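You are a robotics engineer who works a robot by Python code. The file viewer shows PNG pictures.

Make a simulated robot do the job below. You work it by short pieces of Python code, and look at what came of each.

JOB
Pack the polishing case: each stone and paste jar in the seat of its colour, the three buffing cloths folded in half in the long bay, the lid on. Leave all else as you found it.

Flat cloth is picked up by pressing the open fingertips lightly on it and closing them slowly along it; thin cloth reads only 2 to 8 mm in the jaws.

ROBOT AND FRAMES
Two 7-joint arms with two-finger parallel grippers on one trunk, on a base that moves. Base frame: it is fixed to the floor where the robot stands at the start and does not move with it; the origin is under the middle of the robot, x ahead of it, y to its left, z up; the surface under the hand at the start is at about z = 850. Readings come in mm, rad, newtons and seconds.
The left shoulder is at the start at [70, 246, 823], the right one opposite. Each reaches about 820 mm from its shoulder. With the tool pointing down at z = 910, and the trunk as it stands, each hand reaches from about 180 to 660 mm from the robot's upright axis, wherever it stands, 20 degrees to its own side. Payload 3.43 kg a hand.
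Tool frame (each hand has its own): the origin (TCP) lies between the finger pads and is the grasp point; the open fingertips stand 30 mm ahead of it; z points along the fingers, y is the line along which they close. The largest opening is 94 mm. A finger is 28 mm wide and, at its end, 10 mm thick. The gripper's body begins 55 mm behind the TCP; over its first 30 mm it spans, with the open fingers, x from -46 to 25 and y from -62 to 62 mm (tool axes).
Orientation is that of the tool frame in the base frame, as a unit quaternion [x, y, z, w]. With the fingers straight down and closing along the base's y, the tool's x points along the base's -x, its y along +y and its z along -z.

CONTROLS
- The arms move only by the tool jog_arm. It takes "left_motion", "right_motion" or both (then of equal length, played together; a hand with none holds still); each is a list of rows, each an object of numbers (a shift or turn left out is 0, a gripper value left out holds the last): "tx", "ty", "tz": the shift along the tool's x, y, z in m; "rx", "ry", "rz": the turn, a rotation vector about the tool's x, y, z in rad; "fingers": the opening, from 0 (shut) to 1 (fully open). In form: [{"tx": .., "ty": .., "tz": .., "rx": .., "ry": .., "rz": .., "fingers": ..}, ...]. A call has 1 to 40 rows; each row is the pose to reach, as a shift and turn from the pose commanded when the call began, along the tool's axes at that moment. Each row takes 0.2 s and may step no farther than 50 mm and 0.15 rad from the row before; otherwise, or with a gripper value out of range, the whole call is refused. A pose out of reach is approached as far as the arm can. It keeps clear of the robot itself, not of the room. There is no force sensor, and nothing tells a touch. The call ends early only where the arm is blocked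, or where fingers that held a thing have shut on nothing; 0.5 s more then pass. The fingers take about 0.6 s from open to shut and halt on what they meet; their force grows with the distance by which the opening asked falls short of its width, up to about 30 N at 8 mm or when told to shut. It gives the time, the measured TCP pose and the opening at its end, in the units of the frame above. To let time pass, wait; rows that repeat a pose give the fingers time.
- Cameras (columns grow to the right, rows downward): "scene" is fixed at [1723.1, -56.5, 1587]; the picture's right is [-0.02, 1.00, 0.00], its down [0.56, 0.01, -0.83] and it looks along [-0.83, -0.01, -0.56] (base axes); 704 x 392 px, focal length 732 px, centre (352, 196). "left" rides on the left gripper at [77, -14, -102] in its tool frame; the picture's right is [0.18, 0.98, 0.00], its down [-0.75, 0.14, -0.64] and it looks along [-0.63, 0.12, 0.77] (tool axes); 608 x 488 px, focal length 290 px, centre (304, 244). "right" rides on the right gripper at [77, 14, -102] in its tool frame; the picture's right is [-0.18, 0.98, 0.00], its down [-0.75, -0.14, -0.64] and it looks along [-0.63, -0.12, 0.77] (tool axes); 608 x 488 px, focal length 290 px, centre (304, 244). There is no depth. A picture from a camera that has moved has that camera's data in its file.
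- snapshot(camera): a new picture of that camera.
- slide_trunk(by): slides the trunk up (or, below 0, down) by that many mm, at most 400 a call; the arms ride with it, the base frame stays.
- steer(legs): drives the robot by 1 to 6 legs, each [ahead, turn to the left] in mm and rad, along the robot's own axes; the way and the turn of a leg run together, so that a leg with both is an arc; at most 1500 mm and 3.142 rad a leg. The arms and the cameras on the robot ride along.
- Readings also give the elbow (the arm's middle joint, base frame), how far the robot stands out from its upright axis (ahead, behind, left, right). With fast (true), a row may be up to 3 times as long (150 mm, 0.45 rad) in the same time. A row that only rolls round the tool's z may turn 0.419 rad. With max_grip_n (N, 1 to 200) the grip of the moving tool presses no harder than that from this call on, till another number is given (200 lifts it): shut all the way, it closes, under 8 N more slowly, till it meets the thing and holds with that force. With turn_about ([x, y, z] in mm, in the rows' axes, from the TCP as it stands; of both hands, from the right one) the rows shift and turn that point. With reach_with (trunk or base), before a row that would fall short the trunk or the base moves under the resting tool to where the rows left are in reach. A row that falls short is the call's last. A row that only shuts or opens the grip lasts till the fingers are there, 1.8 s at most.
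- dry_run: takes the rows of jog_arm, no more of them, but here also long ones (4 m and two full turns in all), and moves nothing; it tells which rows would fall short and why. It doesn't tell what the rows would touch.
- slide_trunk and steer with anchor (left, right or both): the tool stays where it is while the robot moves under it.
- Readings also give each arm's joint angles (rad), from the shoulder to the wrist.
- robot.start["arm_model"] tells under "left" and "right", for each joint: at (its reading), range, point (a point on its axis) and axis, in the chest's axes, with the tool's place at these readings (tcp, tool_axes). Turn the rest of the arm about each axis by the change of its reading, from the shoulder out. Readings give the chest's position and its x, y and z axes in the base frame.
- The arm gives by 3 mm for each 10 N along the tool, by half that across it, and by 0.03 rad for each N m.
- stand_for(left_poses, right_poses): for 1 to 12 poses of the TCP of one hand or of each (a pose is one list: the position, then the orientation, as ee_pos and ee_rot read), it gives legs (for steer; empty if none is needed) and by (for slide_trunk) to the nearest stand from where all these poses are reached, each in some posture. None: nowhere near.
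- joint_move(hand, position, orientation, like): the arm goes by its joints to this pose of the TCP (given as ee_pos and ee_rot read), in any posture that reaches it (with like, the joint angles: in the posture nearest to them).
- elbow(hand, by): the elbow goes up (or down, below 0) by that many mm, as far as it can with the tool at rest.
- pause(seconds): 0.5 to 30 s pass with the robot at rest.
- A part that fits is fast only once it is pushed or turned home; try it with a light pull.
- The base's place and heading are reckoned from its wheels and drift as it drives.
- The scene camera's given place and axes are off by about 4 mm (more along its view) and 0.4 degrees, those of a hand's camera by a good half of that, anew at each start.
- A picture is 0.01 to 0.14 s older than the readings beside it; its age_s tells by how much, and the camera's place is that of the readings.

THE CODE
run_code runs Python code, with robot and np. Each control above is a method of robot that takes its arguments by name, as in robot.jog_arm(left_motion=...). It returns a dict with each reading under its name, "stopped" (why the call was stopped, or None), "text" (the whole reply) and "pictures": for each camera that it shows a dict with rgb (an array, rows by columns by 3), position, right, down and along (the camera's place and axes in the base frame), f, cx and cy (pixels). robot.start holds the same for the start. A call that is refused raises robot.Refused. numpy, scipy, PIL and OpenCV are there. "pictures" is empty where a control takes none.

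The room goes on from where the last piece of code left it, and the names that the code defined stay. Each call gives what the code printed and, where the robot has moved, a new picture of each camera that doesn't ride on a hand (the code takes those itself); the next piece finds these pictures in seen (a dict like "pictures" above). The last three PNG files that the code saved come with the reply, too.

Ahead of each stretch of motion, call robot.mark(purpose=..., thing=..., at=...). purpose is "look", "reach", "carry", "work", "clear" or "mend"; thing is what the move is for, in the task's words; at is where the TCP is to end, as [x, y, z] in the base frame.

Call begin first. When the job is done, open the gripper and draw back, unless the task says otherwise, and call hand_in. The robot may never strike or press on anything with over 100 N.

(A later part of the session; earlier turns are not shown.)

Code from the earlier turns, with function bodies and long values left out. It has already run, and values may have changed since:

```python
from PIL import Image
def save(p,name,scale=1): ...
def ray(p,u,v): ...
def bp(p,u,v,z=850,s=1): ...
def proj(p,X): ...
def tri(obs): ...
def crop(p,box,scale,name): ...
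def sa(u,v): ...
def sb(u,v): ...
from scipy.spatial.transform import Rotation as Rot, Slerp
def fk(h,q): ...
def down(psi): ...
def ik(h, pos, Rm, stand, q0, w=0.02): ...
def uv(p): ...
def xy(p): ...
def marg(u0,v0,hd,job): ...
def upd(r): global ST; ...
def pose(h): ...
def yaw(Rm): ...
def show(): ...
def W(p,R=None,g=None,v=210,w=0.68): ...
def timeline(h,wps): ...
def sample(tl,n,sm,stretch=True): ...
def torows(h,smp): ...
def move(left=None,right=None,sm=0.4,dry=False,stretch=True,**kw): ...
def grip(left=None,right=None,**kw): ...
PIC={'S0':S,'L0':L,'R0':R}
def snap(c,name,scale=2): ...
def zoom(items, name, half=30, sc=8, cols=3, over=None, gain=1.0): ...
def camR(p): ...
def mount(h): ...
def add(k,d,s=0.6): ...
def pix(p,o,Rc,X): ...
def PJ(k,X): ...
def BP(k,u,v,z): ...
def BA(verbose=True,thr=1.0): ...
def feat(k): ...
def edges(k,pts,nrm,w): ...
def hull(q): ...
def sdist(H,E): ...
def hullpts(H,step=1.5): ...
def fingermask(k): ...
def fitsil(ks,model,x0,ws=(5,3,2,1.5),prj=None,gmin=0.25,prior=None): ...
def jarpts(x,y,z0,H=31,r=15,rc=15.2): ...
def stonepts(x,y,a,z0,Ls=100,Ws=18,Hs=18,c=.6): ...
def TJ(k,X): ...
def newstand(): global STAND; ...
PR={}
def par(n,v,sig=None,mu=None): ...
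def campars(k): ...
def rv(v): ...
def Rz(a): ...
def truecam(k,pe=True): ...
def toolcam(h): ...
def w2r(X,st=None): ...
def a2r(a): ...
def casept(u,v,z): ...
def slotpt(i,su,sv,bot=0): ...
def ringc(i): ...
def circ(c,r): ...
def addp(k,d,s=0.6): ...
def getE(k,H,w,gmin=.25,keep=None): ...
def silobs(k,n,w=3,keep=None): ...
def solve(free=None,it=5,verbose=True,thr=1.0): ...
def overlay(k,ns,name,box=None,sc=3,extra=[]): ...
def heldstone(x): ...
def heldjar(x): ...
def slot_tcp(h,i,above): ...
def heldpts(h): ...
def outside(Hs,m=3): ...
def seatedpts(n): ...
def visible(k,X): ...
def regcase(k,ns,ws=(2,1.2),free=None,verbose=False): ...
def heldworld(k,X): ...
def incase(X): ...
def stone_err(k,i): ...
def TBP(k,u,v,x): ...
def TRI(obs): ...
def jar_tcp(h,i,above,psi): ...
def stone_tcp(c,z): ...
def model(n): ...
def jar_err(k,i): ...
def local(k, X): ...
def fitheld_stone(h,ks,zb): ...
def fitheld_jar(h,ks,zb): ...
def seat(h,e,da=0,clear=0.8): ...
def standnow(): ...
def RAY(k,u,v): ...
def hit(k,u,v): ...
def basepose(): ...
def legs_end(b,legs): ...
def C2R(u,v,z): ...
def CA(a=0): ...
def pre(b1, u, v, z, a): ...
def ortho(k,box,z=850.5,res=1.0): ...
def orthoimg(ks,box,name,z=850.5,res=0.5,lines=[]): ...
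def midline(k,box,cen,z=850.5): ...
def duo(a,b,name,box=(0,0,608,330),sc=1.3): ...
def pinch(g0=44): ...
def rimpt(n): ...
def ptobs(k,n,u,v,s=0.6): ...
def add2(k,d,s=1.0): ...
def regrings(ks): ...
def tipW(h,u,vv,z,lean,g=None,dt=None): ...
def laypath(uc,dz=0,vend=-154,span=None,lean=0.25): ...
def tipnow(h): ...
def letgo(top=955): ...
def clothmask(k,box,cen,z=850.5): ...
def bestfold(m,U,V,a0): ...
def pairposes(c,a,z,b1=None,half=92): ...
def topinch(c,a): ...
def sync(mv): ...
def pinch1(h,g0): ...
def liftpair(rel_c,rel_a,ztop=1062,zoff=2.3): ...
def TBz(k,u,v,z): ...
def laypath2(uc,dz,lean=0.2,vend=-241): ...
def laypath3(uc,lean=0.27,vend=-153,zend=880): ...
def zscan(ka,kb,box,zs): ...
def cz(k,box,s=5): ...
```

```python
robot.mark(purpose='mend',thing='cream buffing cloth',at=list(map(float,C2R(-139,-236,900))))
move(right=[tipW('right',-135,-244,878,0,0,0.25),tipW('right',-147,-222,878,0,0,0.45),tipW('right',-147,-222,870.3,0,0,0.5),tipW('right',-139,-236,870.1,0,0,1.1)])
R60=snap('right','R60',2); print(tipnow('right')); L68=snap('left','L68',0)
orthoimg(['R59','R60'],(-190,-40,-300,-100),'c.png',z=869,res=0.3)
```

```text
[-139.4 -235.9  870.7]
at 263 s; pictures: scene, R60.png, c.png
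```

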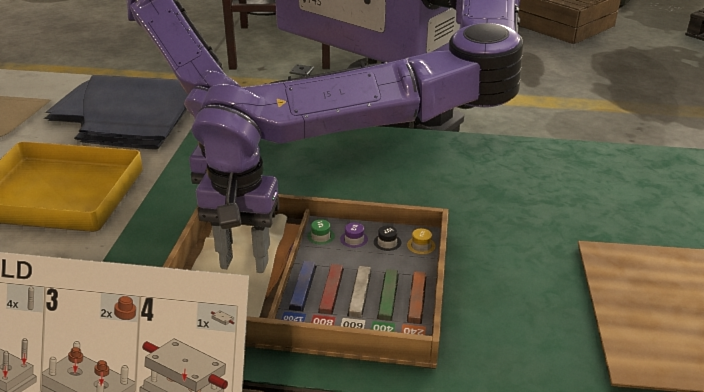

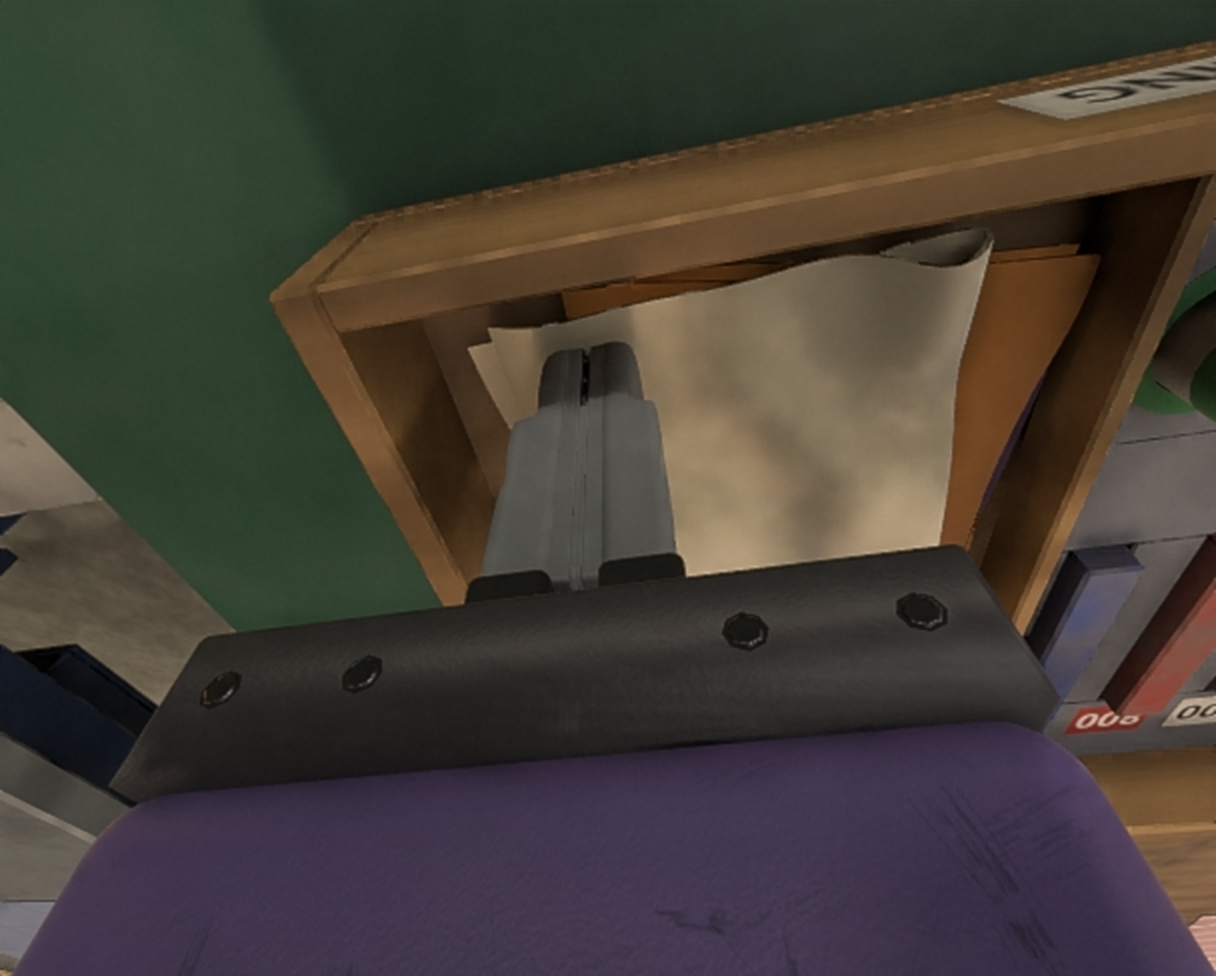

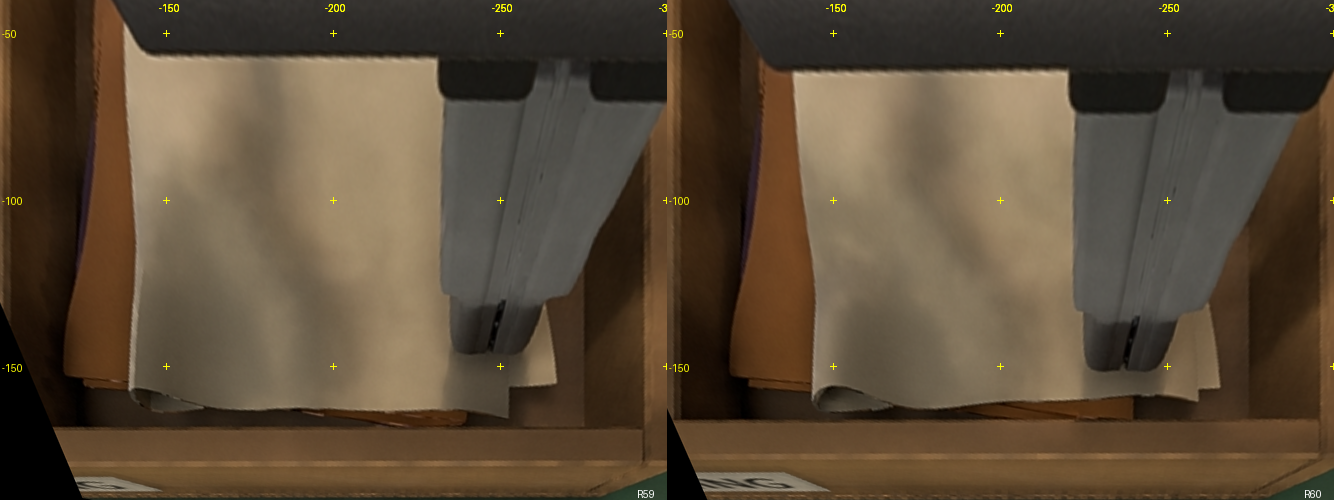

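```python
am=robot.start['arm_model']
for hh in ('left','right'):
    a=am[hh]; print(hh,type(a), [ (j['range']) for j in a['joints']] if 'joints' in a else a)
show()
print([k for k in PR])
```

```text
left <class 'dict'> {'at': [2.70858, -0.02531, 0.26372, 0.69569, 1.06395, -2.71277, 1.36816], 'range': [[-1.15192, 2.96706], [-0.40143, 2.56563], [-2.56563, 2.56563], [0.03491, 2.51327], [-2.86234, 2.86234], [-2.86234, 2.86234], [-3.00197, 3.00197]], 'point': [[69.9, 177.1, 0.1], [69.9, 246.3, 0.1], [106.3, 244.2, 78.9], [217.2, 231.3, 250.6], [299.7, 216.8, 323.6], [500.3, 174.4, 422.1], [500.4, 174.4, 367.1]], 'axis': [[0.0, -1.0, 0.0001], [-0.9077, 0.0, 0.4195], [-0.4194, 0.0252, -0.9075], [0.2468, 0.9651, -0.0873], [-0.8819, 0.1864, -0.4331], [-0.849, -0.1733, 0.4992], [-0.0013, 0.001, 1.0]], 'slides': [False, False, False, False, False, False, False], 'tcp': [500.5, 174.3, 232.1], 'tool_axes': [[-1.0, 0.0006, -0.0013], [0.0006, 1.0, -0.001], [0.0013, -0.001, -1.0]]}
right <class 'dict'> {'at': [2.96043, 0.64106, 0.84073, 1.45037, 0.48747, -2.65342, 1.71374], 'range': [[-1.15192, 2.96706], [-0.40143, 2.56563], [-2.56563, 2.56563], [0.03491, 2.51327], [-2.86234, 2.86234], [-2.86234, 2.86234], [-3.00197, 3.00197]], 'point': [[69.9, -177.0, 0.1], [69.9, -246.2, 0.1], [82.4, -298.2, 68.6], [133.5, -401.7, 237.8], [215.2, -365.6, 303.8], [385.4, -247.1, 397.2], [385.5, -247.4, 342.2]], 'axis': [[0.0, -1.0, 0.0001], [0.9837, 0.0, -0.1801], [0.1443, -0.598, 0.7884], [-0.6611, 0.5345, 0.5265], [0.7483, 0.5211, 0.4106], [0.8578, 0.1216, -0.4994], [0.0017, -0.0053, -1.0]], 'slides': [False, False, False, False, False, False, False], 'tcp': [385.7, -248.1, 207.2], 'tool_axes': [[-1.0, -0.001, -0.0017], [-0.001, 1.0, -0.0053], [0.0017, -0.0053, -1.0]]}
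left [ 924.4 -209.7  975.3] yaw 3.002 z-axis [0.004, -0.004, -1.0] open 39.3 elbow [814.0, 107.0, 1194.0] q [1.494, 0.644, 1.548, 1.311, -1.056, -1.792, -1.395]
right [ 720.8 -265.6  900.7] yaw -0.132 z-axis [-0.0, -0.002, -1.0] open 0.2 elbow [454.0, -428.0, 1216.0] q [1.618, 0.094, 1.161, 1.428, -1.065, -1.393, 1.171]
base [319.0, -10.5, -0.659] chest [320.1, -11.4, 1213.8] t 263.1 out [680.0, 270.0, 460.0, 320.0]
['cal_left', 'cal_right', 'cal_scene', 'zt', 'zc', 'fg', 'sd', 'jd', 'sc_0', 'case', 'ins', 'pe_R0', 'lm_cl_p1', 'lm_tb_c', 'pe_R1', 'pe_L0', 'lm_cl_p3', 'lm_cl_p4', 'lm_cl_o4', 'lm_cl_o1', 'pe_L1', 'pe_L4', 'pe_L5', 'sc_1', 'lm_lid1', 'lm_lid4', 'pe_R5', 'st_green', 'jr_green', 'jr_black', 'jr_yellow', 'jr_purple', 'st_red', 'st_white', 'st_blue', 'st_orange', 'pe_L2', 'pe_R3', 'pe_R4', 'pe_R6', 'pe_R7', 'pe_L6', 'pe_R8', 'pe_L7', 'pe_R10', 'pe_L8', 'pe_R11', 'pe_L10', 'pe_L11', 'sc_2', 'pe_L12', 'pe_R12', 'pe_R13', 'pe_L14', 'pe_L15', 'pe_L16', 'pe_R15', 'pe_R16', 'pe_L18', 'pe_L19', 'pe_L20', 'pe_L22', 'pe_L23', 'pe_L24', 'pe_L26', 'pe_L27', 'sc_3', 'pe_L29', 'pe_R18', 'lm_cl_p2', 'pe_L31', 'pe_R20', 'pe_L32', 'sc_4', 'pe_L33', 'pe_R22', 'rim', 'pe_L34', 'pe_R23', 'pe_L35', 'pe_R24', 'sc_5', 'pe_L36', 'pe_R25', 'lm_cl_o2', 'lm_cl_o3', 'lm_cl_c1', 'lm_cl_c4', 'lm_cl_c3', 'pe_L37', 'pe_R26', 'pe_L39', 'pe_R27', 'pe_L40', 'pe_R28', 'sc_6', 'pe_L41', 'pe_R29', 'pe_L43', 'pe_R31', 'pe_R30', 'pe_R32', 'sc_7', 'pe_L44', 'pe_R33', 'lm_lid2', 'lm_cl_c2', 'pe_L45', 'pe_R34', 'pe_L46', 'pe_R35', 'sc_8', 'pe_L47', 'pe_R36', 'pe_L48', 'pe_R37', 'pe_L49', 'pe_R38', 'pe_L50', 'pe_R39', 'pe_R40', 'pe_R41', 'pe_R42', 'pe_L54', 'pe_R43', 'pe_L55', 'pe_R44', 'pe_R47', 'pe_R48', 'pe_L58', 'pe_R49', 'pe_L59', 'pe_R50', 'pe_L60', 'pe_R51', 'pe_L61', 'pe_R52', 'pe_R53', 'pe_L62',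 'pe_R54', 'pe_L63', 'pe_R55', 'pe_L64', 'pe_R56', 'pe_R57', 'pe_R58', 'pe_R59', 'pe_R60']
at 263 s; pictures: none, as the robot has not moved
```

```python
for n in ('lid1','lid2','lid4'): print(n,incase(PR['lm_'+n]).round(1))
def CW(u,v,z,a,g=None,**k): return W(C2R(u,v,z),down(CA(a)),g,**k)
aL=-np.pi/2+0.037
mvL=[CW(45,-120,1020,-np.pi+0.1),CW(10,150,1050,-2.3,60),CW(-42,530,1060,aL,70)]
mvR=[CW(-139,-236,945,0,0,v=120),CW(-235,-335,1000,0.75,94)]
move(left=mvL,right=mvR,dry=True)
move(left=mvL+[CW(-42,538,885,aL,70)],dry=True)
print(robot.stand_for(left_poses=[list(map(float,np.r_[C2R(u,v,z),Rot.from_matrix(down(CA(aL))).as_quat()])) for u,v,z in [(-42,538,885),(-42,538,1000),(-36,-84,925),(-36,-84,1000)]])['text'])
```

```text
lid1 [-185.6  330.8  861. ]
lid2 [-200.8  736.2  860.7]
lid4 [115.5 342.  861.1]
Traceback (most recent call last):
  File "code116", line 5, in <module>
    mvR=[CW(-139,-236,945,0,0,v=120),CW(-235,-335,1000,0.75,94)]
         ~~^^^^^^^^^^^^^^^^^^^^^^^^^
TypeError: CW() got multiple values for argument 'v'
at 263 s; pictures: none, as the robot has not moved
```

```python
def CW(u,vv,z,a,g=None,**k): return W(C2R(u,vv,z),down(CA(a)),g,**k)
mvL=[CW(45,-120,1020,-np.pi+0.1),CW(10,150,1050,-2.3,60),CW(-42,530,1060,aL,70)]
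mvR=[CW(-139,-236,945,0,0,v=120),CW(-235,-335,1000,0.75,94)]
move(left=mvL,right=mvR,dry=True)
move(left=mvL+[CW(-42,538,885,aL,70)],dry=True)
print(robot.stand_for(left_poses=[list(map(float,np.r_[C2R(u,v,z),Rot.from_matrix(down(CA(aL))).as_quat()])) for u,v,z in [(-42,538,885),(-42,538,1000),(-36,-84,925),(-36,-84,1000)]]))
```

```text
DRY 19 every row is in reach
DRY 24 every row is in reach
{'stopped': None, 'text': 'legs: [[0.0, -0.785], [-106.1, 0.0], [0.0, 0.785]]\nby: 0.0', 'legs': [[0.0, -0.785], [-106.1, 0.0], [0.0, 0.785]], 'by': 0.0, 'pictures': {}}
at 263 s; pictures: scene
```

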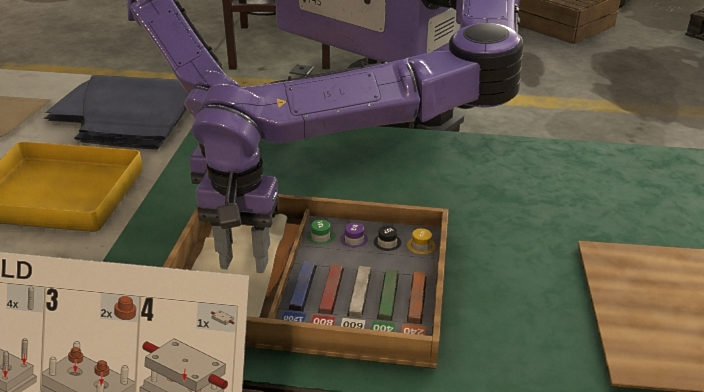

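```python
wp=mvL+[CW(-42,538,885,aL,70),CW(-42,538,965,aL,70),CW(-38,230,975,aL-0.02,70),CW(-36,-84,965,-np.pi/2,70),CW(-36,-84,925,-np.pi/2,70)]
for w in wp: w['v']=500; w['w']=2
move(left=wp,dry=True,sm=0.2)
# margin: same with the handle 30 mm farther
wp=mvL+[CW(-20,565,875,aL,70)]
move(left=wp,dry=True,sm=0.2)
```

```text
DRY 18 every row is in reach
DRY 13 every row is in reach
at 263 s; pictures: scene
```

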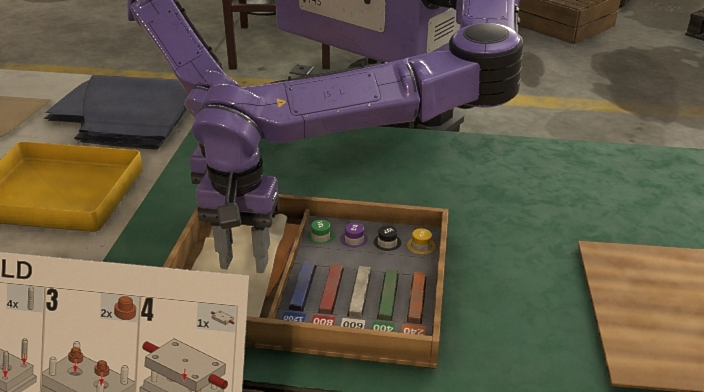

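```python
robot.mark(purpose='reach',thing='lid',at=list(map(float,C2R(-42,530,1060))))
mvR=[CW(-139,-236,945,0,0,v=100),CW(-170,-270,990,0.25,30,v=130),CW(-235,-335,1000,0.75,94,v=130)]
move(left=mvL,right=mvR,max_grip_n=200)
show()
L69=snap('left','L69',2); R61=snap('right','R61',2); S48=snap('scene','S48',2)
```

```text
Traceback (most recent call last):
  File "code119", line 3, in <module>
    move(left=mvL,right=mvR,max_grip_n=200)
    ~~~~^^^^^^^^^^^^^^^^^^^^^^^^^^^^^^^^^^^
  File "code8", line 33, in move
    r=upd(robot.jog_arm(**args,**kw))
          ~~~~~~~~~~~~~^^^^^^^^^^^^^
Refused: row 2 steps farther than a row can; nothing moved
at 263 s; pictures: scene
```

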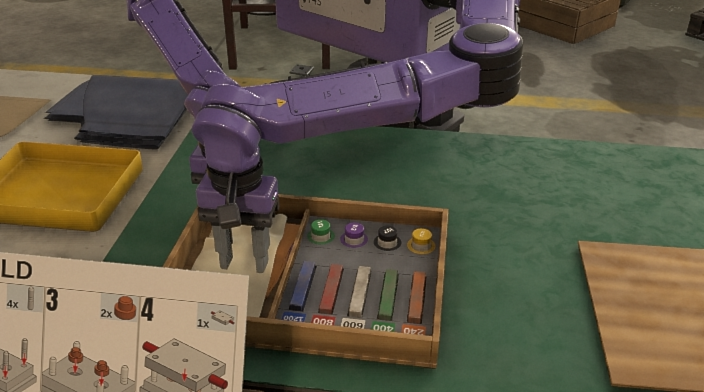

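```python
mvL=[CW(45,-120,1020,-np.pi+0.1),CW(10,150,1050,-2.3,60),CW(-42,530,1060,aL,70)]
move(left=mvL,right=mvR,max_grip_n=200)
show()
L69=snap('left','L69',2); R61=snap('right','R61',2); S48=snap('scene','S48',2)
```

```text
left [ 920.8  479.6 1060.7] yaw -1.668 z-axis [-0.004, 0.002, -1.0] open 68.2 elbow [595.0, 423.0, 1195.0] q [1.747, 2.096, 1.62, 1.368, -0.935, -2.183, -0.986]
right [ 612.6 -351.1  999.6] yaw 0.614 z-axis [0.003, -0.003, -1.0] open 91.8 elbow [328.0, -518.0, 1254.0] q [1.761, 0.637, 1.3, 1.948, -0.997, -1.639, 0.503]
base [319.0, -10.4, -0.659] chest [320.0, -11.4, 1214.4] t 267.3 out [500.0, 270.0, 840.0, 460.0]
at 267 s; pictures: scene, L69.png, R61.png, S48.png
```

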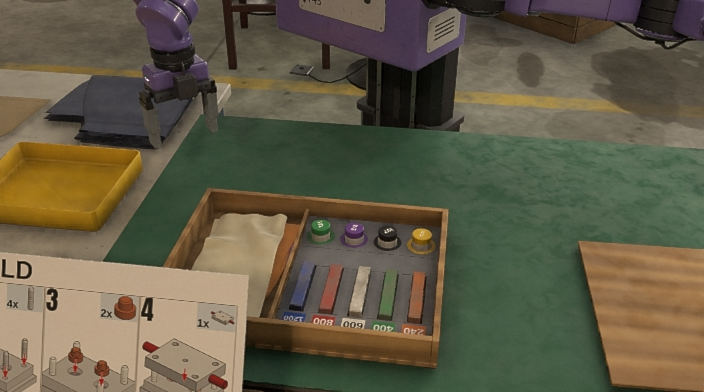

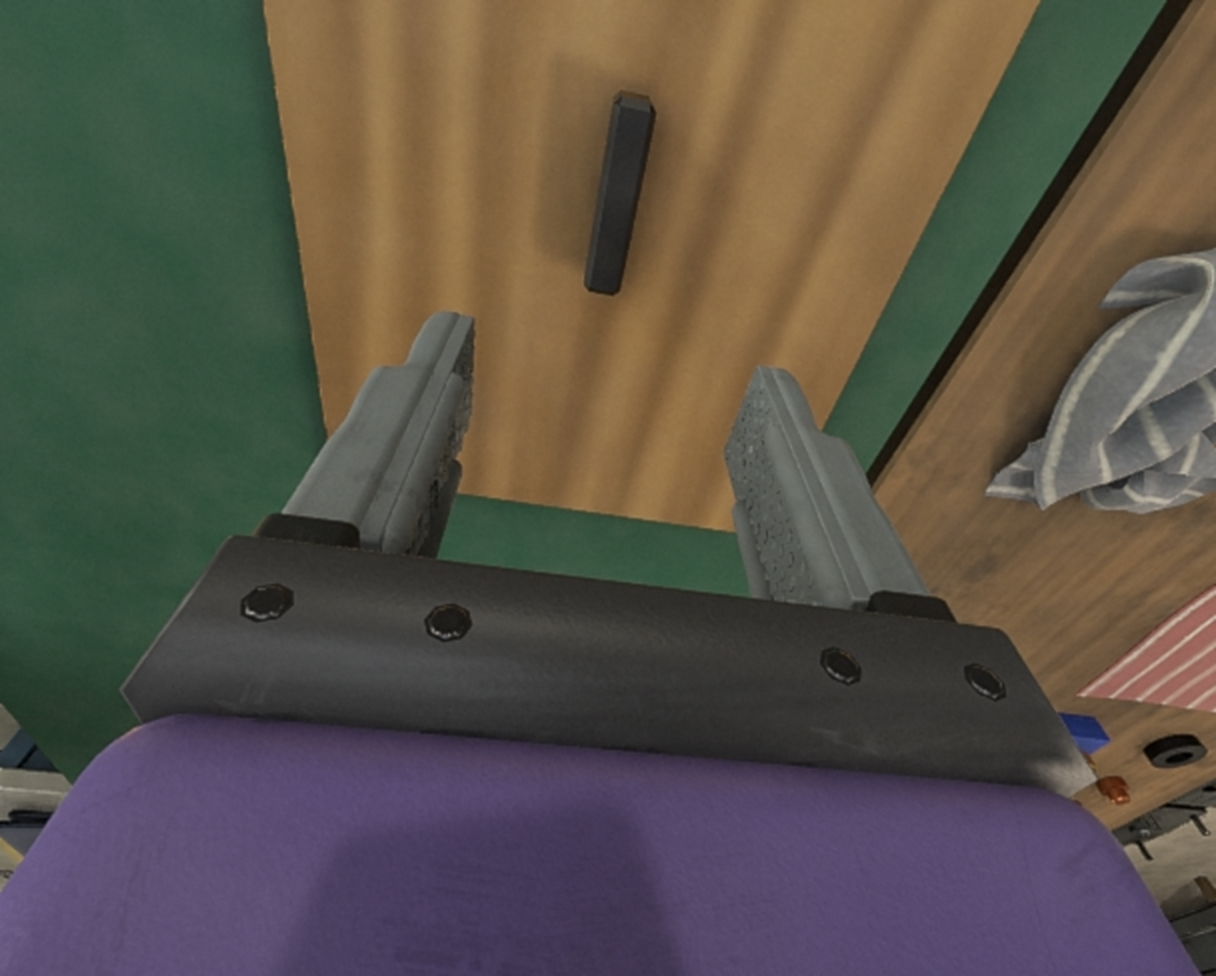

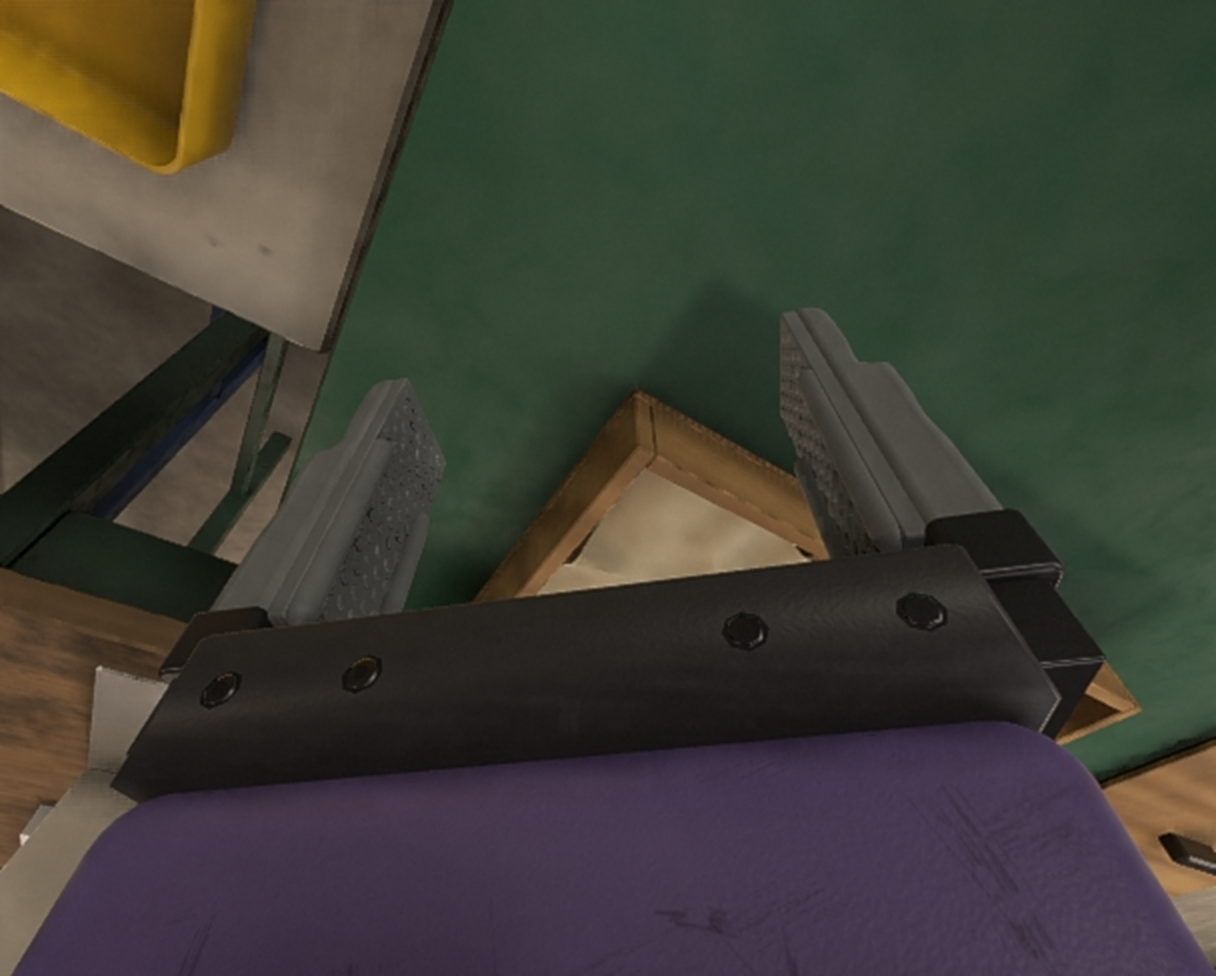

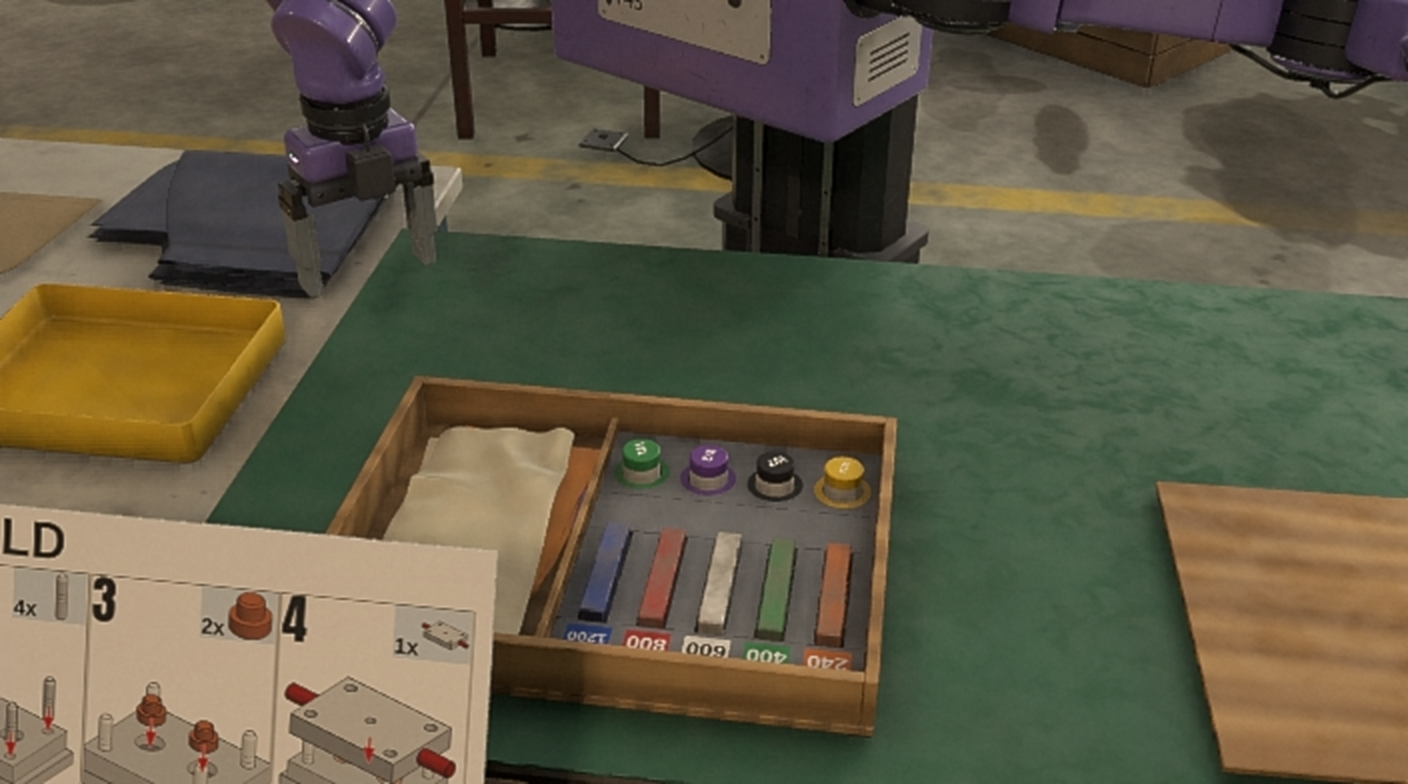

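```python
crop(S48,(150,175,470,380),4,'a.png')
zoom([('L69',317,55),('L69',302,138),('R61',595,425),('R61',325,222)],'b.png',half=25,sc=10,cols=2)
import cv2
from scipy.ndimage import map_coordinates
def edgepts(k,A,B,n=30,half=6,chan=None,sign=0):
    # subpixel edge between pixels A,B (native px); chan: function rgb->scalar
    im=PIC[k]['rgb'].astype(float); I=chan(im) if chan else im.mean(2)
    A=np.array(A,float);B=np.array(B,float); d=(B-A)/np.linalg.norm(B-A); nn=np.array([-d[1],d[0]]); out=[]
    for t in np.linspace(0,1,n):
        P=A+(B-A)*t; s=np.arange(-half,half+.01,0.25)
        pr=np.mean([map_coordinates(I,[(P+e*d)[1]+s*nn[1]-.5,(P+e*d)[0]+s*nn[0]-.5],order=1) for e in(-1.5,-.5,.5,1.5)],0)
        g=np.gradient(pr); g=abs(g) if sign==0 else g*sign
        i=np.argmax(np.convolve(g,np.ones(5)/5,'same')); w=slice(max(0,i-6),i+7); gg=np.clip(g[w],0,None)**2
        out.append(P+nn*(s[w]*gg).sum()/gg.sum())
    return np.array(out)
red=lambda im: im[...,0]
E={'near':edgepts('L69',(133.5,8),(161,205),chan=red),'far':edgepts('L69',(517,5),(414,208),chan=red),'right':edgepts('L69',(235,247),(362,264.5),chan=red)}
for n,e in E.items():
    P=np.array([incase(BP('L69',u,v,861.1)) for u,v in e]); 
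    if n=='right': c=np.polyfit(P[:,0]+42.5,P[:,1],1); r=P[:,1]-np.polyval(c,P[:,0]+42.5)
    else: c=np.polyfit(P[:,1]-538.6,P[:,0],1); r=P[:,0]-np.polyval(c,P[:,1]-538.6)
    print(n,c.round(4),r.std().round(2),P[0].round(1),P[-1].round(1))
print(PR['rim'],PR['sc_8'],PR['cal_left'],PR['cal_right'])
```

```text
near [  -0.  -194.5] 0.14 [-195.6  569.5  861.1] [-188.8  380.9  861.1]
far [ -0.  108.9] 0.09 [104.9 639.5 861.1] [112.4 445.2 861.1]
right [  0.  334.5] 0.12 [-96.6 332.8 861.1] [ 83.4 339.3 861.1]
[-187.1  115.4 -286.5  118.5  901.5] [19.1  3.8 -0. ] [-0.4  0.3  2.8  0.  -0.   0. ] [ 2.6 -0.8  0.6 -0.   0.   0. ]
at 267 s; pictures: a.png, b.png
```

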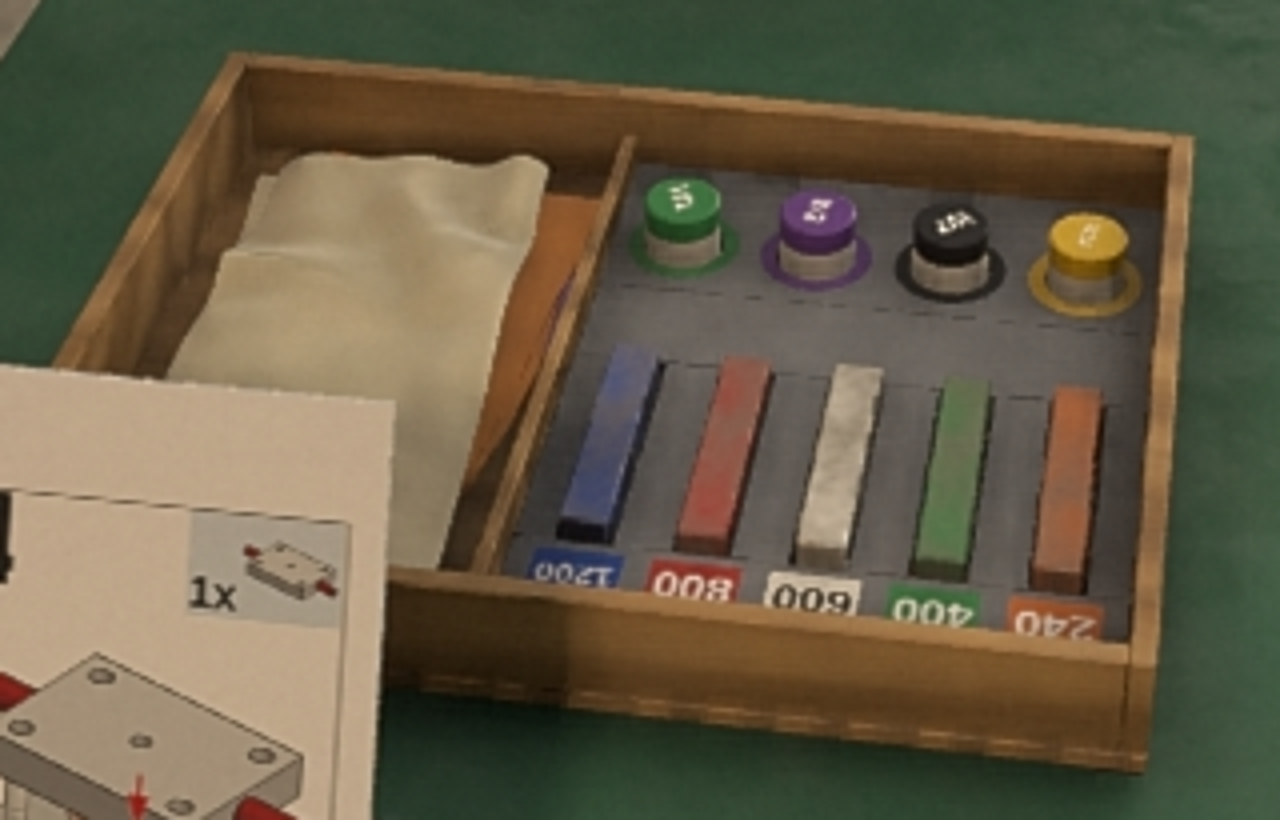

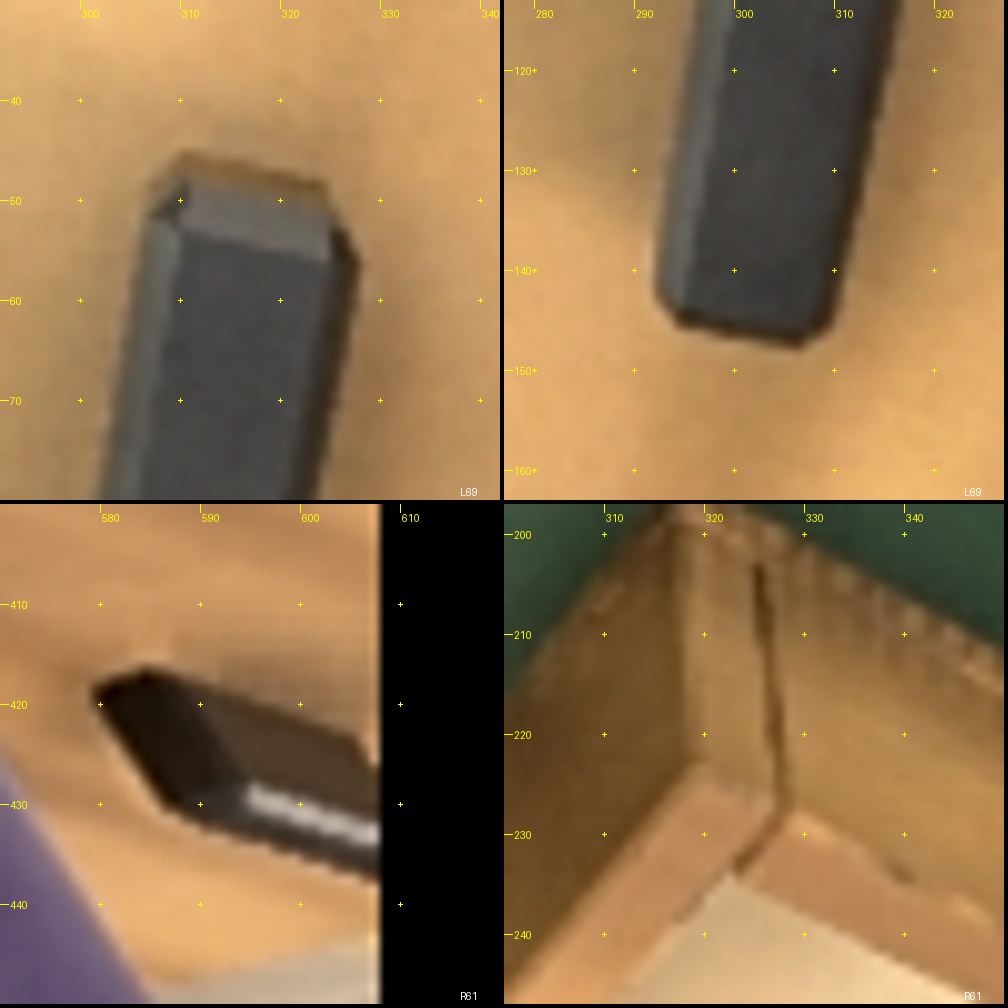

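```python
np.set_printoptions(precision=3,suppress=True)
for z in (861.1,880,884,888,892):
    P=[incase(BP('L69',u,v,z))[:2] for u,v in [(309.8,52.8),(325,56.2),(295,143.5),(307.5,146),(310,45),(324.5,48),(306.3,52),(328,56.5),(292,142),(310,145)]]
    print(z,'topcentre',np.mean(P[:4],0).round(1),'len',np.linalg.norm(P[0]-P[2]).round(1),'w',np.linalg.norm(P[0]-P[1]).round(1),'outer w',np.linalg.norm(P[6]-P[7]).round(1),'base',P[4].round(1),P[5].round(1))
def hbox(zt,L=90,w=18,c=(-42.8,537)):
    return np.array([casept(*(np.r_[c,0]+Rz(.037)@[a*w/2,b*L/2,0])[:2],z) for a in(-1,1) for b in(-1,1) for z in(861.1,zt)])
Hh=hbox(886)
zoom([('L69',310,95),('R61',585,425)],'b.png',half=60,sc=6,cols=2,over={k:[np.r_[hull(PJ(k,Hh)),hull(PJ(k,Hh))[:1]]] for k in('L69','R61')})
print(PJ('R61',Hh))
```

```text
861.1 topcentre [-40.8 531.5] len 81.0 w 13.6 outer w 19.3 base [-50.5 577.3] [-37.8 578. ]
880 topcentre [-42.1 536.1] len 75.9 w 12.7 outer w 18.1 base [-51.1 579. ] [-39.2 579.6]
884 topcentre [-42.3 537.1] len 74.8 w 12.5 outer w 17.8 base [-51.2 579.3] [-39.5 580. ]
888 topcentre [-42.6 538. ] len 73.8 w 12.3 outer w 17.6 base [-51.4 579.7] [-39.8 580.3]
892 topcentre [-42.9 539. ] len 72.7 w 12.2 outer w 17.3 base [-51.5 580. ] [-40.1 580.7]
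[[583.933 414.694]
 [592.846 427.858]
 [606.107 422.517]
 [615.278 435.306]
 [575.309 417.484]
 [583.806 430.52 ]
 [597.529 425.065]
 [606.301 437.73 ]]
at 267 s; pictures: b.png
```

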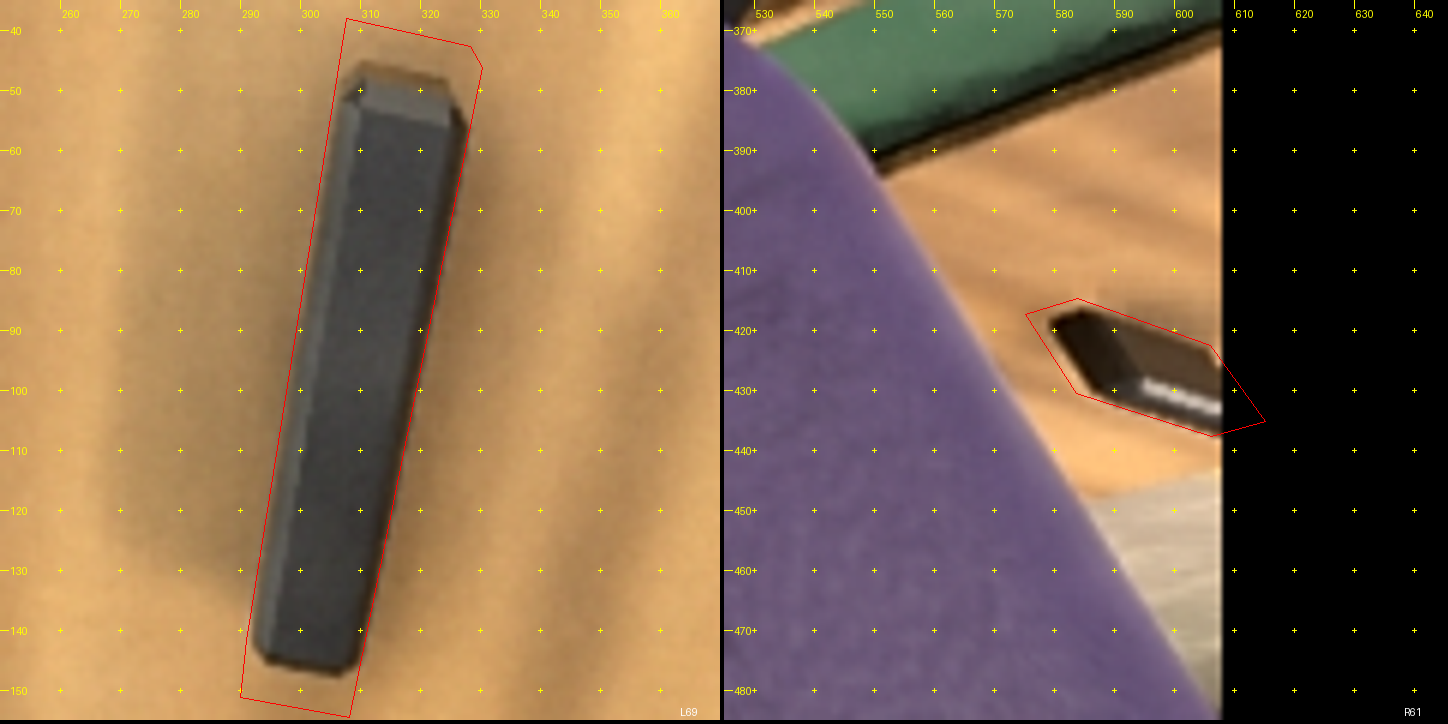

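```python
robot.mark(purpose='reach',thing='lid',at=list(map(float,C2R(-42.5,537.2,893.5))))
move(left=[CW(-42.5,537.2,935,aL,46),CW(-42.5,537.2,893.5,aL,44,v=80)])
show(); print(tipnow('left'))
L70=snap('left','L70',2); S49=snap('scene','S49',0); R62=snap('right','R62',0)
Hh=hbox(885,80,18,(-42.5,537.2))
overlay('L70',[],'a.png',sc=2,extra=[hull(PJ('L70',Hh))])
```

```text
left [924.6 486.8 893. ] yaw -1.678 z-axis [0.001, 0.001, -1.0] open 45.6 elbow [604.0, 414.0, 1155.0] q [1.967, 2.089, 1.07, 1.237, -1.22, -1.628, -1.321]
right [ 612.8 -350.9  999.5] yaw 0.611 z-axis [0.003, -0.003, -1.0] open 91.8 elbow [329.0, -518.0, 1254.0] q [1.759, 0.637, 1.3, 1.948, -0.998, -1.637, 0.503]
base [319.0, -10.5, -0.659] chest [320.2, -11.3, 1215.2] t 269.3 out [500.0, 270.0, 850.0, 460.0]
[-40.748 537.483 863.   ]
at 269 s; pictures: scene, L70.png, a.png
```

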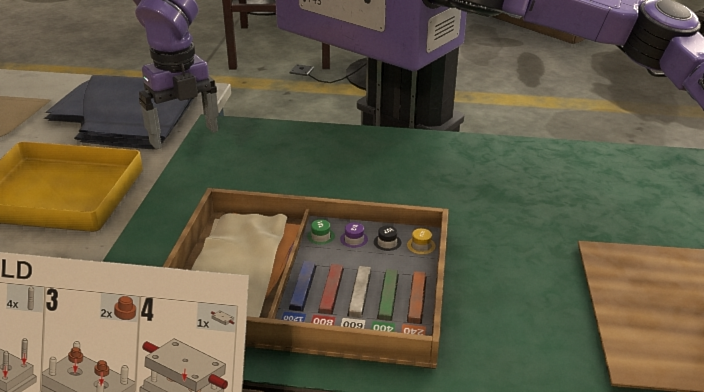

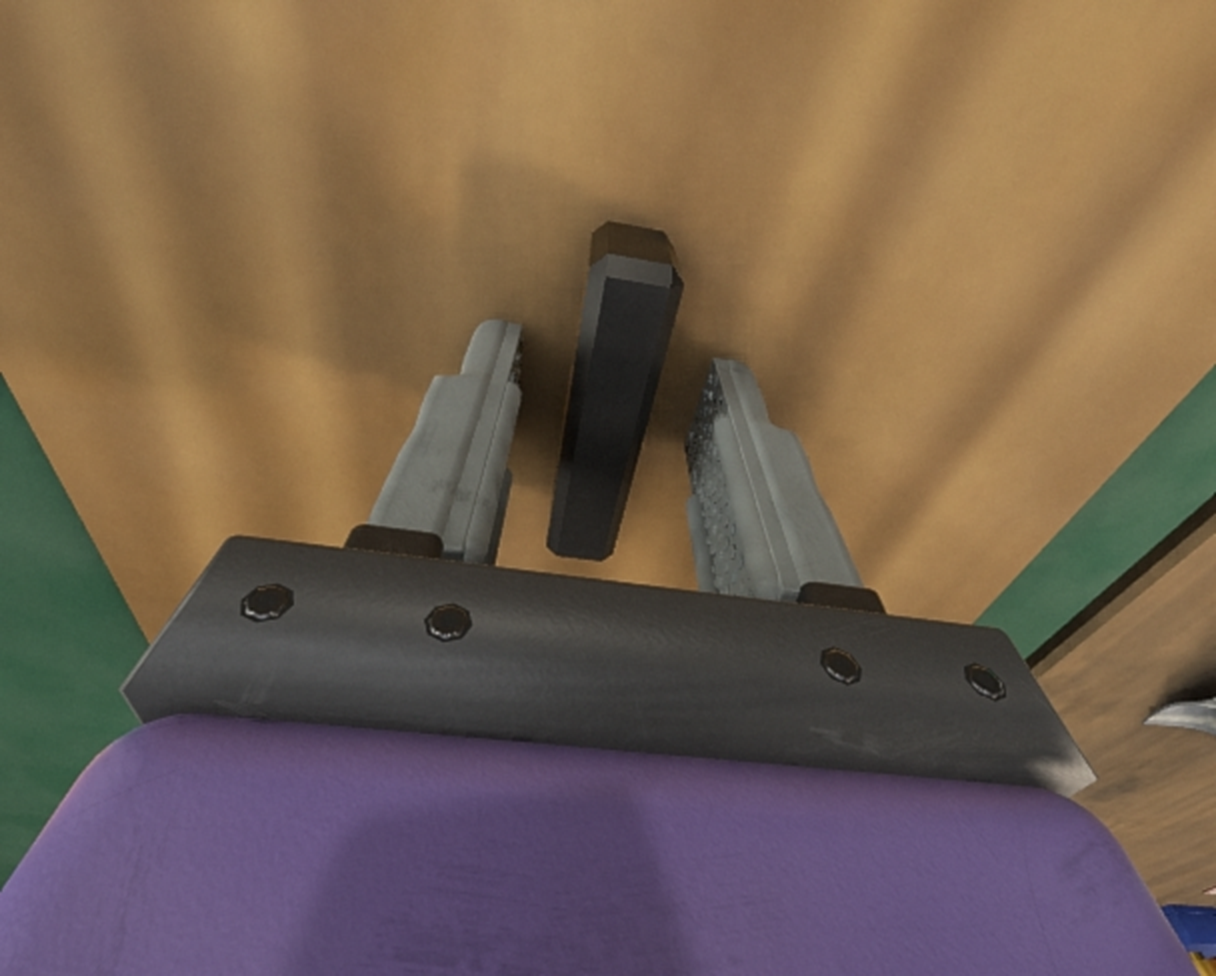

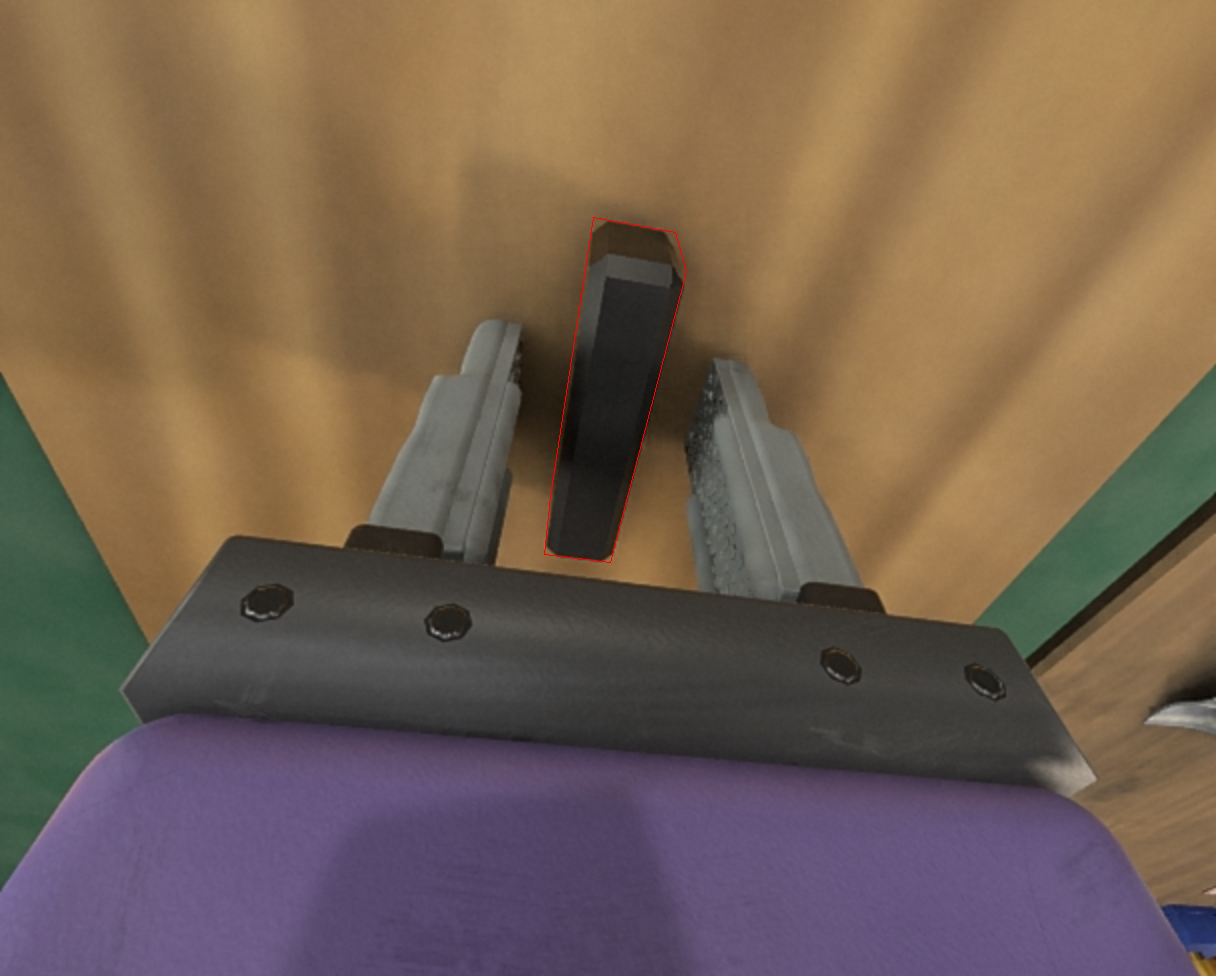

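```python
robot.mark(purpose='carry',thing='lid',at=list(map(float,C2R(-35.8,-84,940))))
r=grip(left=0,max_grip_n=200); show(); print(tipnow('left'))
L71=snap('left','L71',0)
move(left=[CW(-41.5,537.2,915,aL,0,v=70),CW(-41,505,972,aL,0,v=140)])
show(); print(tipnow('left'))
L72=snap('left','L72',2); S50=snap('scene','S50',2); R63=snap('right','R63',0)
d=np.abs(L71['rgb'].astype(int)-L72['rgb'].astype(int)).clip(0,85).astype(np.uint8)*3; Image.fromarray(d).save('a.png')
```

```text
left [923.1 486.5 894.9] yaw -1.676 z-axis [0.001, 0.001, -1.0] open 17.8 elbow [603.0, 415.0, 1156.0] q [1.965, 2.091, 1.073, 1.239, -1.216, -1.634, -1.316]
right [ 612.  -351.1  999.5] yaw 0.611 z-axis [0.003, -0.003, -1.0] open 91.8 elbow [329.0, -518.0, 1254.0] q [1.759, 0.635, 1.3, 1.948, -0.998, -1.637, 0.503]
base [319.0, -10.4, -0.659] chest [319.0, -11.7, 1215.2] t 270.0 out [500.0, 270.0, 850.0, 460.0]
[-42.193 536.98  864.9  ]
left [921.7 454.7 970.4] yaw -1.667 z-axis [0.0, 0.0, -1.0] open 17.8 elbow [586.0, 422.0, 1173.0] q [1.841, 2.138, 1.337, 1.454, -1.114, -1.881, -1.073]
right [ 613.7 -350.3  999.5] yaw 0.611 z-axis [0.001, -0.004, -1.0] open 91.8 elbow [329.0, -518.0, 1254.0] q [1.761, 0.637, 1.3, 1.948, -0.997, -1.639, 0.504]
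base [319.0, -10.4, -0.659] chest [321.2, -10.5, 1214.5] t 272.3 out [500.0, 270.0, 820.0, 460.0]
[-39.254 505.243 940.4  ]
at 272 s; pictures: scene, L72.png, S50.png, a.png
```

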